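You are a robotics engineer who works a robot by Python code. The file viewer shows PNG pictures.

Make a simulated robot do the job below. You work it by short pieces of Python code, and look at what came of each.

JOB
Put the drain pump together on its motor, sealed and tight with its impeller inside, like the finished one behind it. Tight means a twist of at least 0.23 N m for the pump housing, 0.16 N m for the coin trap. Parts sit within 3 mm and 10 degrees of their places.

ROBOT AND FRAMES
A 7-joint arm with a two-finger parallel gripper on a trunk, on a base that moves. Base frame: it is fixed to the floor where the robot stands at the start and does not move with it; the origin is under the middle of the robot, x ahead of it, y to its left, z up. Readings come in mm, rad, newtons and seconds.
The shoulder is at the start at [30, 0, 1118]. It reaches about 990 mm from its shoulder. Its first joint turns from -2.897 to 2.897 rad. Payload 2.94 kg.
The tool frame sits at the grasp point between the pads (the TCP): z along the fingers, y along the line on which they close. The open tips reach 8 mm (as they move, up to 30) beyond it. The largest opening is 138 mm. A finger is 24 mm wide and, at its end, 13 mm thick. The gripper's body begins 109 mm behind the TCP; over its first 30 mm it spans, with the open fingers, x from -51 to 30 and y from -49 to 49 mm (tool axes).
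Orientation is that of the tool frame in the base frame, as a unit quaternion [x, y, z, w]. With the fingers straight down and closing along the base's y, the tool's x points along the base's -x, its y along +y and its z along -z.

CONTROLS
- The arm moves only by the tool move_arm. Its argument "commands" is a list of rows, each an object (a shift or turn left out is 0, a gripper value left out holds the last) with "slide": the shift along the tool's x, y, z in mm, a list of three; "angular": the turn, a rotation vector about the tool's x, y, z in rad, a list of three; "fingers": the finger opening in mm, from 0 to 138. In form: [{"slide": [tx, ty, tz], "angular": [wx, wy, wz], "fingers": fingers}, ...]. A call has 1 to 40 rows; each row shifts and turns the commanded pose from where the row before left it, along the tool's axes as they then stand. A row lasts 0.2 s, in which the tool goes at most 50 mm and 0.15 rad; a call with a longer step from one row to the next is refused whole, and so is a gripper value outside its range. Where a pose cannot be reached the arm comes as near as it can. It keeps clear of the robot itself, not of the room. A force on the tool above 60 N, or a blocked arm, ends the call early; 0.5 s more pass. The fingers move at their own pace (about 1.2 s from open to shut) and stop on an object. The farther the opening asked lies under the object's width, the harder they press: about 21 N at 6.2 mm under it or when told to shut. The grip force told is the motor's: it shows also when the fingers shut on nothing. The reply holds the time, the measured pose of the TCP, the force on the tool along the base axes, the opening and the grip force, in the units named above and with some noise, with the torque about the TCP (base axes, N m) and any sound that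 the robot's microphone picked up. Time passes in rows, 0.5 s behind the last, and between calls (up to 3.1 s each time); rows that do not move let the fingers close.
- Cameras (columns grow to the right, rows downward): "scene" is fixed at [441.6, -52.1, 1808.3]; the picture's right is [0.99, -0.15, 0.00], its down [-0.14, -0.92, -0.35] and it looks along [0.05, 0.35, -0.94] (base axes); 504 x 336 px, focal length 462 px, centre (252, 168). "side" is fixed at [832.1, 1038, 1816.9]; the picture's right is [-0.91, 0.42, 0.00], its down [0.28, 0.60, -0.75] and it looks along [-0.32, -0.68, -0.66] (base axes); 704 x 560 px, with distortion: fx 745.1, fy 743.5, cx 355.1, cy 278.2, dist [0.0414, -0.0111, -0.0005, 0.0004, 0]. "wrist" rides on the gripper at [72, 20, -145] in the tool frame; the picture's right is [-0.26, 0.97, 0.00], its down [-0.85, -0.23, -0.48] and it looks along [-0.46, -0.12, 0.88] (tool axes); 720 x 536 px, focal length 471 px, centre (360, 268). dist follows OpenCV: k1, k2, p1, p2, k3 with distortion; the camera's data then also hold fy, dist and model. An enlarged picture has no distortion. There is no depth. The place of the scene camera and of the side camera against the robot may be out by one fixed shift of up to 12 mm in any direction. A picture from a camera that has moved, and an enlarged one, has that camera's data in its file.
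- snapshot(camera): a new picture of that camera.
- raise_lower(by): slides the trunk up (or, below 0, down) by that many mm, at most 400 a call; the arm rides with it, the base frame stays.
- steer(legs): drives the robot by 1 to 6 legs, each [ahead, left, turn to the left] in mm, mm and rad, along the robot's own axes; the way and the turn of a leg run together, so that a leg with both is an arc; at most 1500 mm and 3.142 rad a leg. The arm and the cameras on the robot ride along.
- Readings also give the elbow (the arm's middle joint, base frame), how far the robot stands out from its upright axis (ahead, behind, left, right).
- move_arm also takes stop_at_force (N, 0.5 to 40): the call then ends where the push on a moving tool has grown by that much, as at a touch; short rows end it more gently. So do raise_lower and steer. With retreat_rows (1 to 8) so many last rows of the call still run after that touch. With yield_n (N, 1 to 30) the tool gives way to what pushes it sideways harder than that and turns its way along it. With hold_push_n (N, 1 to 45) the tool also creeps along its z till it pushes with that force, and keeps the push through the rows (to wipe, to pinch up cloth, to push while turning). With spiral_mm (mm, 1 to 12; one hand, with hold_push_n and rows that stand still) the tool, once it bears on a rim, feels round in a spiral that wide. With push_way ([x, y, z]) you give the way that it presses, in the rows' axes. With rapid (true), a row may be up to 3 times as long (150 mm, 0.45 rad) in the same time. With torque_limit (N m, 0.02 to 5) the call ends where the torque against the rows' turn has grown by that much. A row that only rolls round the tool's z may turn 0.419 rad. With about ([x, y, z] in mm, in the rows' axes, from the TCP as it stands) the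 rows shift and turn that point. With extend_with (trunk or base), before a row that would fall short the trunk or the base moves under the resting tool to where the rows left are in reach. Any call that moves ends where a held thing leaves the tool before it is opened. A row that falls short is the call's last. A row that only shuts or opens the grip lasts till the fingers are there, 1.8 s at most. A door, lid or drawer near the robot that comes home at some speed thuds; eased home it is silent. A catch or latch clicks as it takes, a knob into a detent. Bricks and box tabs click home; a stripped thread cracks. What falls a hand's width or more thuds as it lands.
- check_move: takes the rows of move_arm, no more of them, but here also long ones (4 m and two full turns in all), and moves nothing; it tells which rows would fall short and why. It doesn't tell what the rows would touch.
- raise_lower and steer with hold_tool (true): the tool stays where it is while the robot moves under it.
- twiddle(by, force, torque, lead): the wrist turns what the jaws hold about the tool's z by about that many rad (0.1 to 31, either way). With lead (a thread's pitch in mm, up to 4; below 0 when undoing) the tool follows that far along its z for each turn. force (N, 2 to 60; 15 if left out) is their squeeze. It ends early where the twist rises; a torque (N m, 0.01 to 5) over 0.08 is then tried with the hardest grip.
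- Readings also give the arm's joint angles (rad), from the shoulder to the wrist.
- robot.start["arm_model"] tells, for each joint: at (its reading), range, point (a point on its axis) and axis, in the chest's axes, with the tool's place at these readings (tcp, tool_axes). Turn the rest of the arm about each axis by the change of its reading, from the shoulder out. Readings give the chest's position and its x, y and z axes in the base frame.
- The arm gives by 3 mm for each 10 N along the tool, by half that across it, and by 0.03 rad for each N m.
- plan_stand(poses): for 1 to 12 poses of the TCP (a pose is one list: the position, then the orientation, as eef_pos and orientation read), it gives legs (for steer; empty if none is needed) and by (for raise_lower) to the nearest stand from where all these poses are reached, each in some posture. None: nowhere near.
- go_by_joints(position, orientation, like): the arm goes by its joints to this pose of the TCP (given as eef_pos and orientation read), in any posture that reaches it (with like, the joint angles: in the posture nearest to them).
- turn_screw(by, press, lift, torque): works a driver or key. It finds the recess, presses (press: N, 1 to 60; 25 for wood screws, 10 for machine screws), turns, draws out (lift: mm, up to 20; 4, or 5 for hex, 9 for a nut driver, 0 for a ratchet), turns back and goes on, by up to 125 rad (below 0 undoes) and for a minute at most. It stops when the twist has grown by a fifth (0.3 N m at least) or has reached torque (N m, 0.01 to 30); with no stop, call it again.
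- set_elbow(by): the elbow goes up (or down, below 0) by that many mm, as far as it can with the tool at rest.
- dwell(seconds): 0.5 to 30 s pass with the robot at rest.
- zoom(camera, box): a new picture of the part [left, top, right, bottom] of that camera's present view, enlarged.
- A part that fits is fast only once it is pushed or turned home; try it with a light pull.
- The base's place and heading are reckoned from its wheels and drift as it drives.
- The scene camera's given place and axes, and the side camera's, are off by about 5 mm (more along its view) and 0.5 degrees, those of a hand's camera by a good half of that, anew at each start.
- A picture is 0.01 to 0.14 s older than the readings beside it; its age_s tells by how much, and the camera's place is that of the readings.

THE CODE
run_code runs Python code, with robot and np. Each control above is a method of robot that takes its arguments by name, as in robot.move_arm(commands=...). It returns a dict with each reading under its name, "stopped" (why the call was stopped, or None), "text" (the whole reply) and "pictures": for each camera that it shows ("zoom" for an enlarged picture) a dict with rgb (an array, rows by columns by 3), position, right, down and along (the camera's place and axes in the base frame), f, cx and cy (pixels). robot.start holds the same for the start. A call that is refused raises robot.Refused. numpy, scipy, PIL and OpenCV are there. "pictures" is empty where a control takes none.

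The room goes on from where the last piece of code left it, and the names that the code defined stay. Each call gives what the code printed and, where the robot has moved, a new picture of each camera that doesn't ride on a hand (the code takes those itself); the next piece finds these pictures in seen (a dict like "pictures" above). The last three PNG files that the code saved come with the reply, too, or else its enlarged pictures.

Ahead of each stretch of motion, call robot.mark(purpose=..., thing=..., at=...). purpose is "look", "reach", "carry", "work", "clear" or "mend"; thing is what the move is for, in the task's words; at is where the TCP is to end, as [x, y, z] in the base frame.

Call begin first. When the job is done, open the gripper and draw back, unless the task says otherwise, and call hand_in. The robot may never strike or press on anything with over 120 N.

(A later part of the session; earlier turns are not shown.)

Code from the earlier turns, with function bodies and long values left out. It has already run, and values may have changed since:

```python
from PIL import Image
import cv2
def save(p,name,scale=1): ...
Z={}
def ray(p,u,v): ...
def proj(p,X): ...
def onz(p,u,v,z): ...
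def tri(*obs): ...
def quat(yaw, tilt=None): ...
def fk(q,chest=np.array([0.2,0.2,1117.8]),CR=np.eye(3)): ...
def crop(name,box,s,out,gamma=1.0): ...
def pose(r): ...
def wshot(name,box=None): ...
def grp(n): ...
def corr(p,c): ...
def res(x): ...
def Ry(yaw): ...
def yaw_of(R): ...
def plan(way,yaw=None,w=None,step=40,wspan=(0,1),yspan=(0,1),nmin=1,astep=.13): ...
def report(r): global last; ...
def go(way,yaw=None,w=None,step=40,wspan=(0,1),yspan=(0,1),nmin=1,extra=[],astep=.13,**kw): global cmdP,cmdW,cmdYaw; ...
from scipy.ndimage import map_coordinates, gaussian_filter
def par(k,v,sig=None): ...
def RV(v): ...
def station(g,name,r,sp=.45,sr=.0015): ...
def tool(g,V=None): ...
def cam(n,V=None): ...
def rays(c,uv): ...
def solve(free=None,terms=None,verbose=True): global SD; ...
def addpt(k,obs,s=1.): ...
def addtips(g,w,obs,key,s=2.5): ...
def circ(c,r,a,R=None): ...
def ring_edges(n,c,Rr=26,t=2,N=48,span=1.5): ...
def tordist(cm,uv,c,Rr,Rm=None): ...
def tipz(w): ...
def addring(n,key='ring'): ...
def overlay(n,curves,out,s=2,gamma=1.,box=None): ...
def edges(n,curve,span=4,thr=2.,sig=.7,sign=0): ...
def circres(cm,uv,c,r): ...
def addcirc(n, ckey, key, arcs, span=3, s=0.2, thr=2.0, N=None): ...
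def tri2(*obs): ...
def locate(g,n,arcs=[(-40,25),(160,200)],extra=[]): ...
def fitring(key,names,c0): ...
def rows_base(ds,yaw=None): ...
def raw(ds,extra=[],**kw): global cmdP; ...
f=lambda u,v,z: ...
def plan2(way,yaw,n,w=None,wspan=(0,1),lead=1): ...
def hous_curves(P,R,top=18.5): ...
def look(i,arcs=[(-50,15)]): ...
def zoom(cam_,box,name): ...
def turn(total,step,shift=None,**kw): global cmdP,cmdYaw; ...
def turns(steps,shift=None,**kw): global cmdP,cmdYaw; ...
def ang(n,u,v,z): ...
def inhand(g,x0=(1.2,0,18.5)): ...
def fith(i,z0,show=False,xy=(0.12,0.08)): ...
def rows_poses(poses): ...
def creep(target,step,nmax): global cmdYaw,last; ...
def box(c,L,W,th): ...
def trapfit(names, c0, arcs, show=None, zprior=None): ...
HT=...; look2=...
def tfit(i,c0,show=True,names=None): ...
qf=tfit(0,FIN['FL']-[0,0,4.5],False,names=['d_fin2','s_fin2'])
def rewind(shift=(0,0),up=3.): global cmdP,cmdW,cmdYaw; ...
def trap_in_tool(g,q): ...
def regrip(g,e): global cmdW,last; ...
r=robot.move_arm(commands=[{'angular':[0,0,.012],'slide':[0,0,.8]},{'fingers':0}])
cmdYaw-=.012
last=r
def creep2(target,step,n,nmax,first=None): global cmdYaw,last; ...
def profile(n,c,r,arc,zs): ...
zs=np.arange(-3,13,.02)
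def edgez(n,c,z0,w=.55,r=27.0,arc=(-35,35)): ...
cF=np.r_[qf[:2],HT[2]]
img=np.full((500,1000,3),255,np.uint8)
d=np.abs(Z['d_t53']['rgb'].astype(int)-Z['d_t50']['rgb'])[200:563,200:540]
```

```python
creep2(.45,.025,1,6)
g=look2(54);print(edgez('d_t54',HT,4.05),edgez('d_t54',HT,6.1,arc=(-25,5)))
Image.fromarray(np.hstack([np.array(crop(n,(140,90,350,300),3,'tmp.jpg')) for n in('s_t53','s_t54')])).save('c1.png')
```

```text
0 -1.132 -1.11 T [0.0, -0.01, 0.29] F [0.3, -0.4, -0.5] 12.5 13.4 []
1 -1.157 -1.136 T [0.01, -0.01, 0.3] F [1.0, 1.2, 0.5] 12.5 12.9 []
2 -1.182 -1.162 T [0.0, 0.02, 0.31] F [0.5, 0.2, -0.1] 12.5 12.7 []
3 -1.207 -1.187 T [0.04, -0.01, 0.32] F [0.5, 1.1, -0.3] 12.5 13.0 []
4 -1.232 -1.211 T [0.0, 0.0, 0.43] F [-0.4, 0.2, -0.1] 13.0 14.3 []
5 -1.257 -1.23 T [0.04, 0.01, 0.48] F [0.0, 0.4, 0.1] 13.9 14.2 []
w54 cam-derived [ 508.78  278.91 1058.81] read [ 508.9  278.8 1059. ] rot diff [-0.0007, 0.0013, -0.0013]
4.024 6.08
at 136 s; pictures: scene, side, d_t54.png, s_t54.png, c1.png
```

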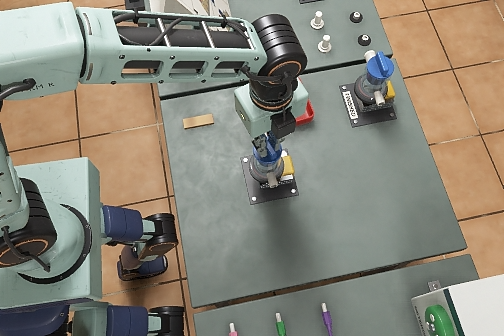

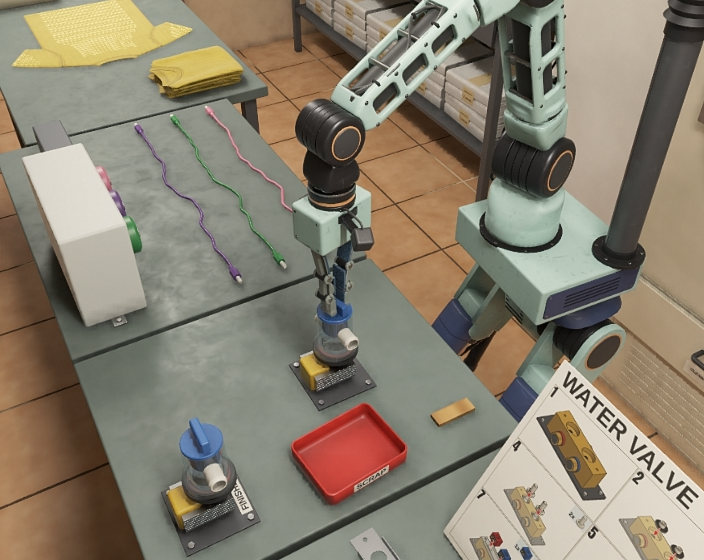

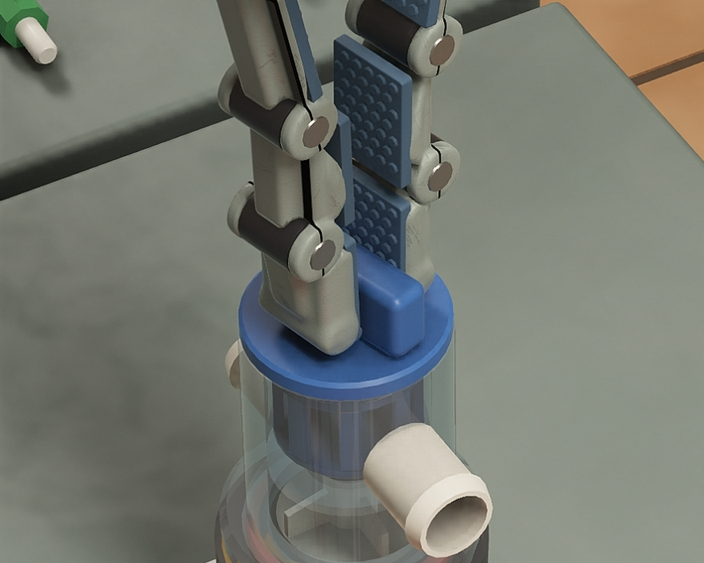

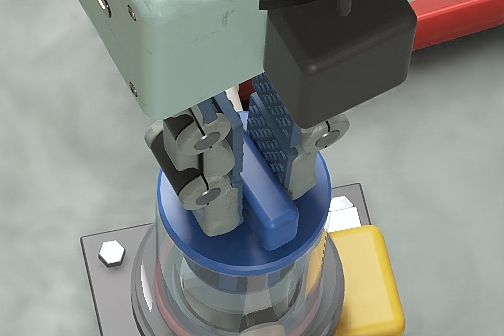

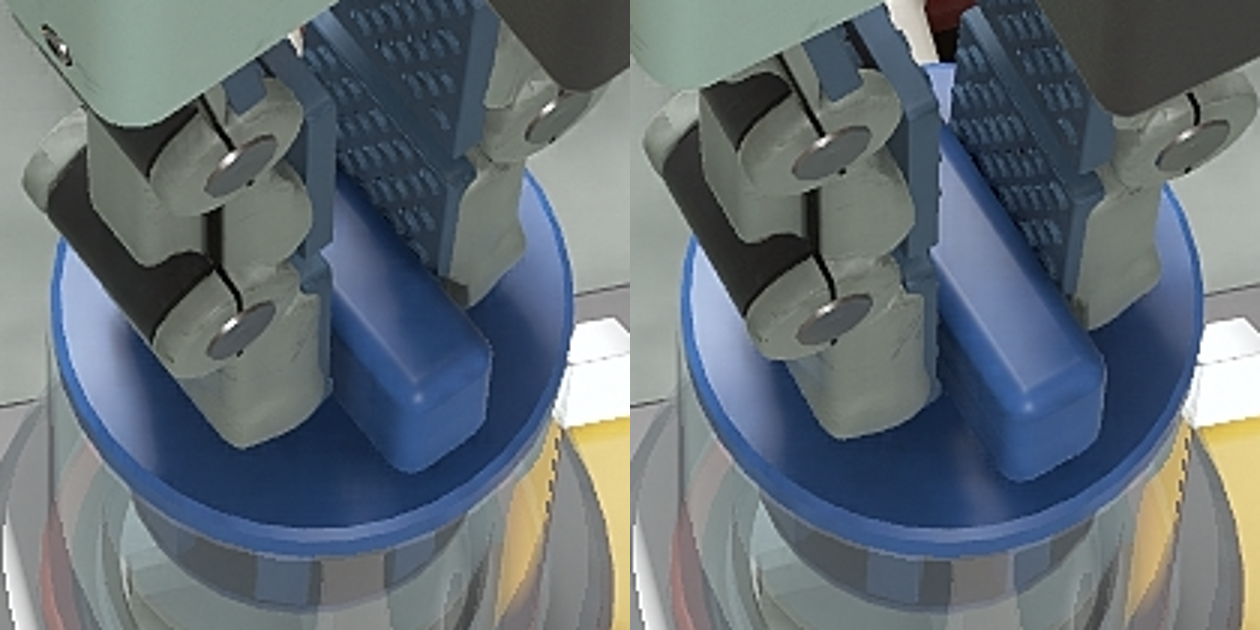

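```python
def shift(n0,n1,box):
    f=lambda n:cv2.GaussianBlur((Z[n]['rgb'].astype(np.float32)@np.float32([.3,.59,.11]))[box[1]:box[3],box[0]:box[2]],(0,0),1)
    W=np.eye(2,3,dtype=np.float32);cv2.findTransformECC(f(n0),f(n1),W,cv2.MOTION_TRANSLATION);return W[:,2].round(2).tolist()
def step(row,label):
    global last,cmdYaw
    r=robot.move_arm(commands=row);last=r;cmdYaw-=sum(x.get('angular',[0,0,0])[2] for x in row)
    Z['d_tx']=robot.zoom(camera='side',box=[277,258,394,351])['pictures']['zoom'];s=shift('d_t54','d_tx',(410,470,500,562))
    known=('time','eef','orient','force','mean','ft_','grip','grasp','joint','elbow','trunk','robot x','stands','chest')
    print(label,round(cmdYaw,3),round(yaw_of(pose(r)[1]),3),'T',r['ft_torque'],'F',r['force'],r['gripper_width'],'spout shift px',s,[l for l in r['text'].split('\n') if not l.startswith(known)]);return r,s
robot.mark(purpose='work',thing='coin trap',at=[509.7,277.7,1059])
r,s=step([{'angular':[0,0,-.088]},{'fingers':0}],'neutral');cmdW=0
for k in range(7):
    r,s=step([{'angular':[0,0,-.005],'slide':[0,0,-1.5 if k==0 else 0]}],'back')
    if r['ft_torque'][2]<=-.24 or abs(s[0])>1: break
```

```text
neutral -1.169 -1.165 T [-0.02, 0.04, -0.24] F [-1.3, 0.3, 2.6] 11.9 spout shift px [0.10999999940395355, -0.07000000029802322] []
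back -1.164 -1.162 T [-0.01, 0.0, -0.28] F [-0.5, 0.4, 0.3] 11.9 spout shift px [0.1599999964237213, -0.07000000029802322] []
at 138 s; pictures: scene, side, 347_zoom.png, 349_zoom.png
```

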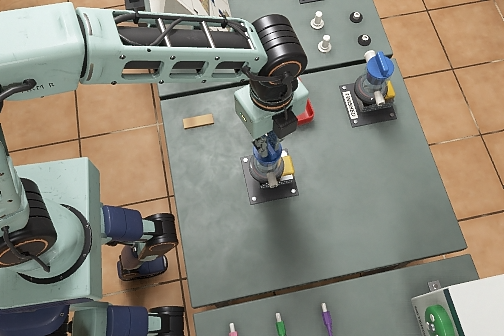

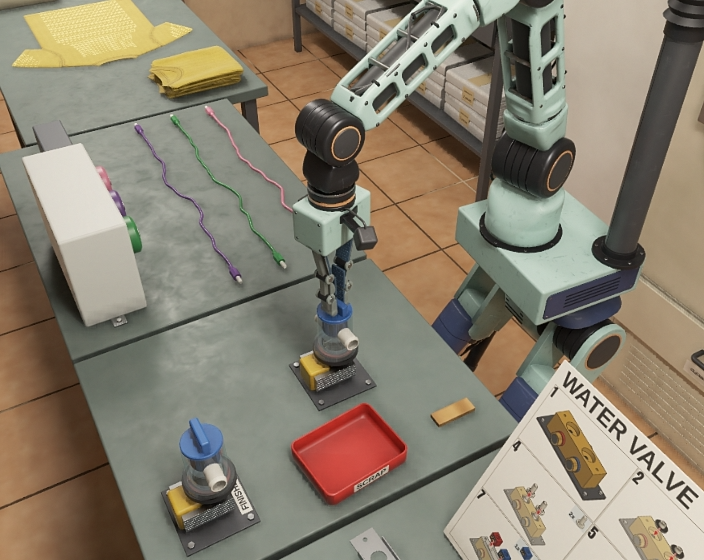

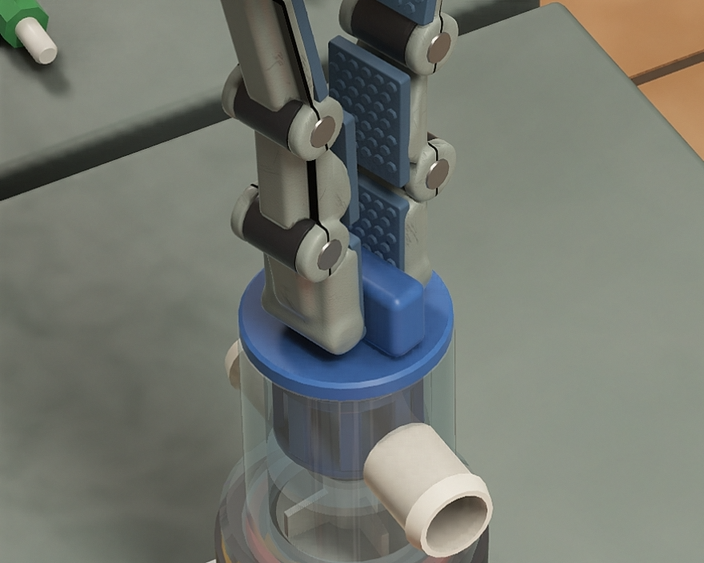

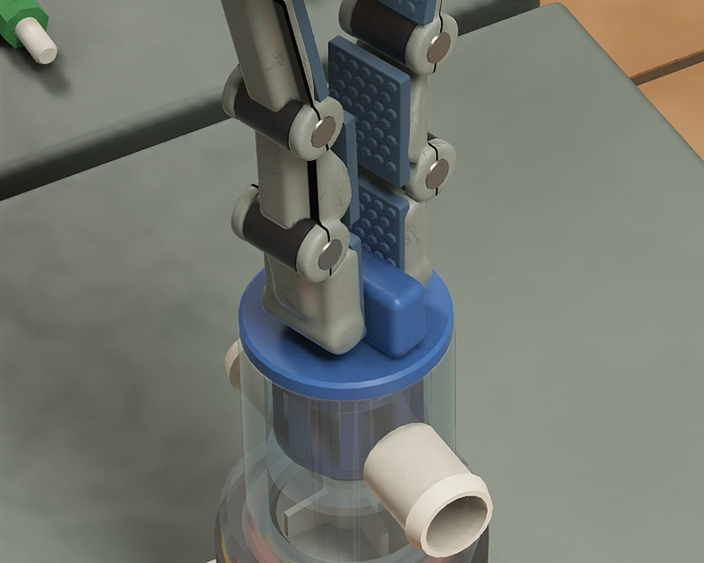

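```python
r,s=step([{'angular':[0,0,.03]}],'snug')
for k in range(3):
    if r['ft_torque'][2]>=.38: break
    r,s=step([{'angular':[0,0,.006]}],'snug')
T=np.array([440,250,1150.])
robot.mark(purpose='clear',thing='coin trap',at=T.tolist())
r=robot.move_arm(commands=[{'fingers':36}]);cmdW=36;last=r;print(r['gripper_width'],r['force'],r['ft_torque'])
if r['gripper_width']>30:
    cmdP=pose(r)[0];cmdYaw=yaw_of(pose(r)[1])
    r=go([[508,277,1095],T],w=70,wspan=(.3,1),step=30)
    zoom('side',[277,275,394,368],'d_m60');zoom('side',[277,258,394,351],'d_t60');zoom('scene',[227,118,311,174],'s_t60');zoom('side',[145,412,262,505],'d_fin60')
    print(edgez('d_t60',HT,4.05),edgez('d_fin60',cF,4.1),shift('d_t54','d_t60',(410,470,500,562)),shift('d_fin2','d_fin60',(200,30,560,560)))
    Image.fromarray(np.hstack([np.array(crop('d_m60',(170,20,550,563),2,'tmp.jpg')),np.array(crop('d_fin60',(190,20,570,563),2,'tmp.jpg'))])).save('c1.png')
    overlay('d_t60',[box(HT+[0,0,24],44,12,np.radians(112.5))],'c2.png',3,box=(220,170,510,420))
```

```text
snug -1.194 -1.177 T [-0.03, 0.06, 0.17] F [-1.0, -0.4, -0.4] 11.9 spout shift px [0.05999999865889549, -0.029999999329447746] []
snug -1.2 -1.179 T [0.0, -0.02, 0.24] F [-1.0, 0.0, -3.6] 11.9 spout shift px [0.019999999552965164, -0.03999999910593033] []
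snug -1.206 -1.184 T [0.0, -0.01, 0.32] F [-0.9, -0.6, -2.4] 12.4 spout shift px [0.0, -0.019999999552965164] []
snug -1.212 -1.187 T [-0.02, 0.01, 0.47] F [-2.0, 0.1, -2.8] 12.4 spout shift px [-0.0, -0.029999999329447746] []
36.5 [1.0, -0.2, 0.8] [-0.04, 0.03, 0.01]
time: 142.5
eef_pos: [440.7, 251.7, 1147.5]
orientation: [0.565, 0.825, 0.001, -0.001]
force: [-0.1, 0.7, -0.1]
ft_torque: [0.0, 0.02, 0.04]
gripper_width: 70.0
grasp_force: 0.1
joint angles: [-0.365, -0.061, -0.138, 1.901, -0.007, 1.302, 1.429]
elbow: [101.9, 172.2, 1479.6]
joints allow a turn about the tool's z of: [1.571, -4.363]
trunk travel left (down, up): [-339.0, 115.0]
robot x, y, heading: [60.6, 170.2, 0.002]
stands out: [437.0, 283.0, 293.0, 283.0]
chest position: [59.6, 173.0, 1117.7]
chest axes: [[1.0, 0.001, -0.0003], [-0.001, 1.0, -0.0001], [0.0003, 0.0001, 1.0]]
 cmd [ 440.  250. 1150.] -1.201 | meas-cmd [ 0.7  1.7 -2.5] yaw -1.201 z axis [-0.0005, 0.0028, -1.0] | stopped: None
 fk [ 439.32  252.12 1146.57]
4.017 4.012 [0.07999999821186066, -0.009999999776482582] [0.03999999910593033, 0.009999999776482582]
at 143 s; pictures: scene, side, d_fin60.png, c1.png, c2.png
```

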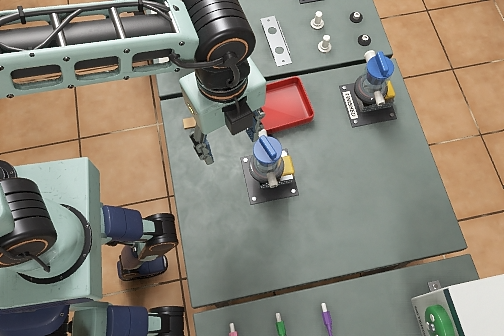

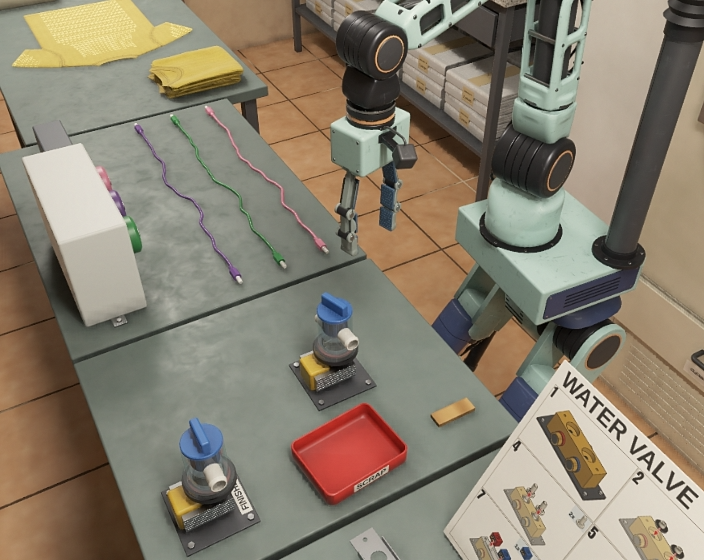

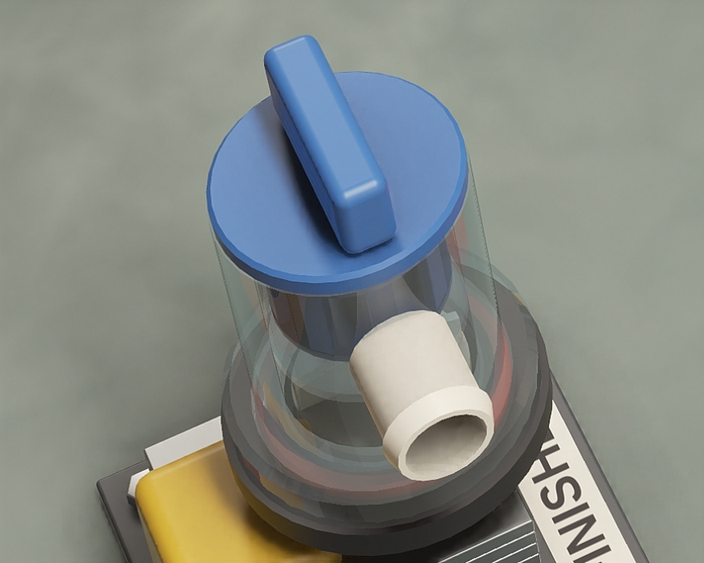

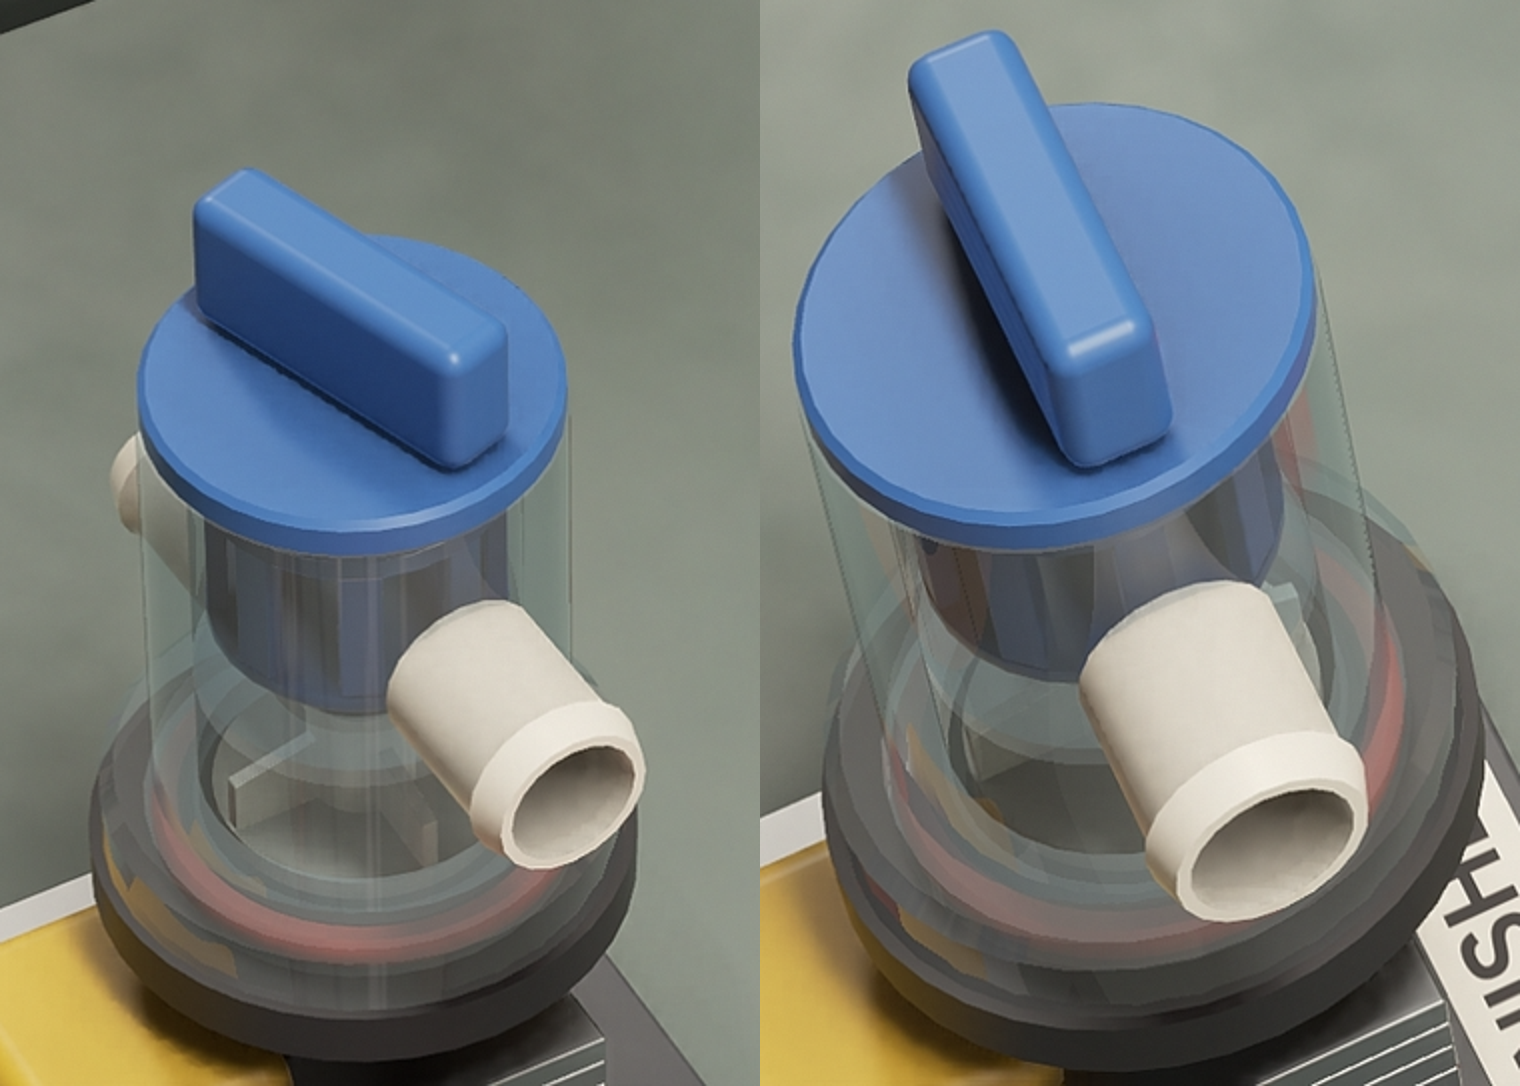

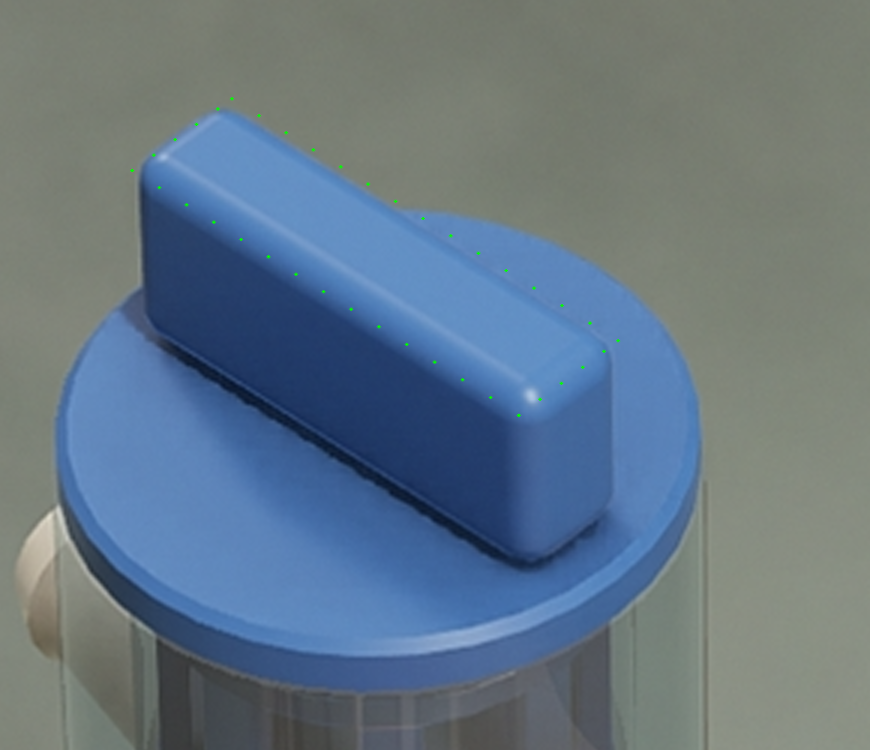

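```python
from PIL import Image
a = robot.snapshot(camera="scene")
b = robot.snapshot(camera="side")
c = robot.snapshot(camera="wrist")
for n, r in (("scene", a), ("side", b), ("wrist", c)):
    Image.fromarray(r["pictures"][n]["rgb"]).save(f"final_{n}.png")
print(c["text"])
```

```text
taken
at 143 s; pictures: final_scene.png, final_side.png, final_wrist.png
```

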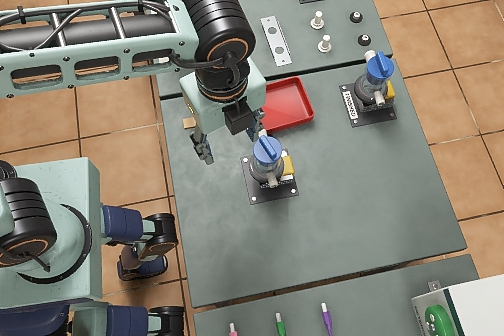

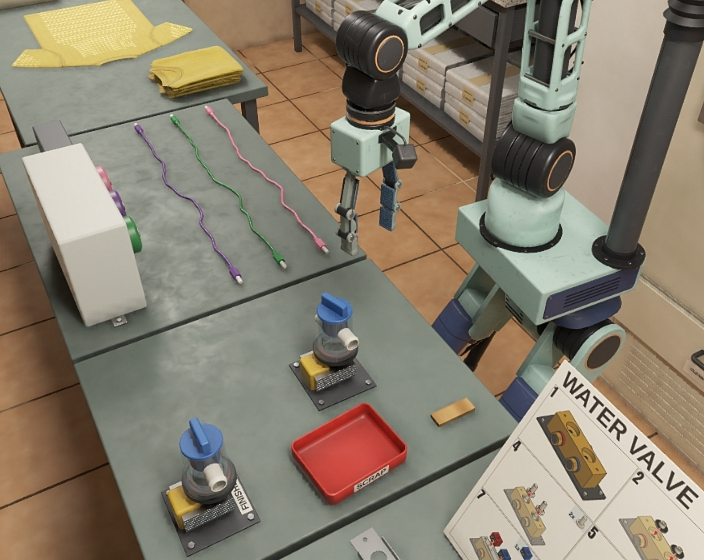

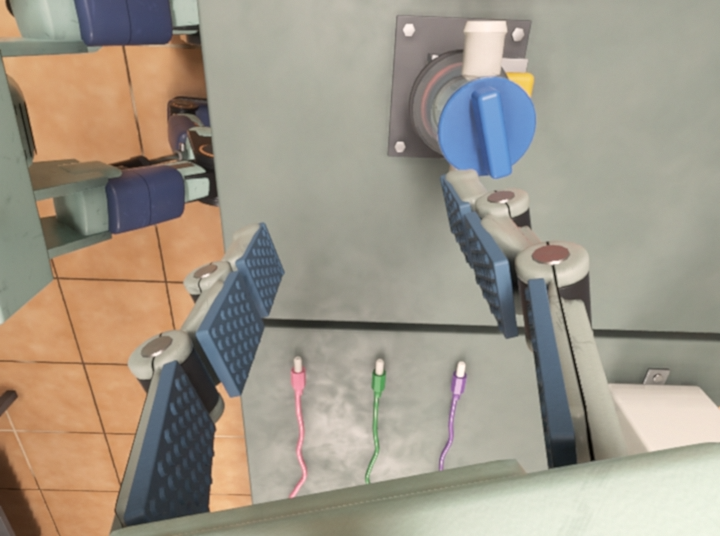

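Request:
hand_in()

```text
Handed in.
```

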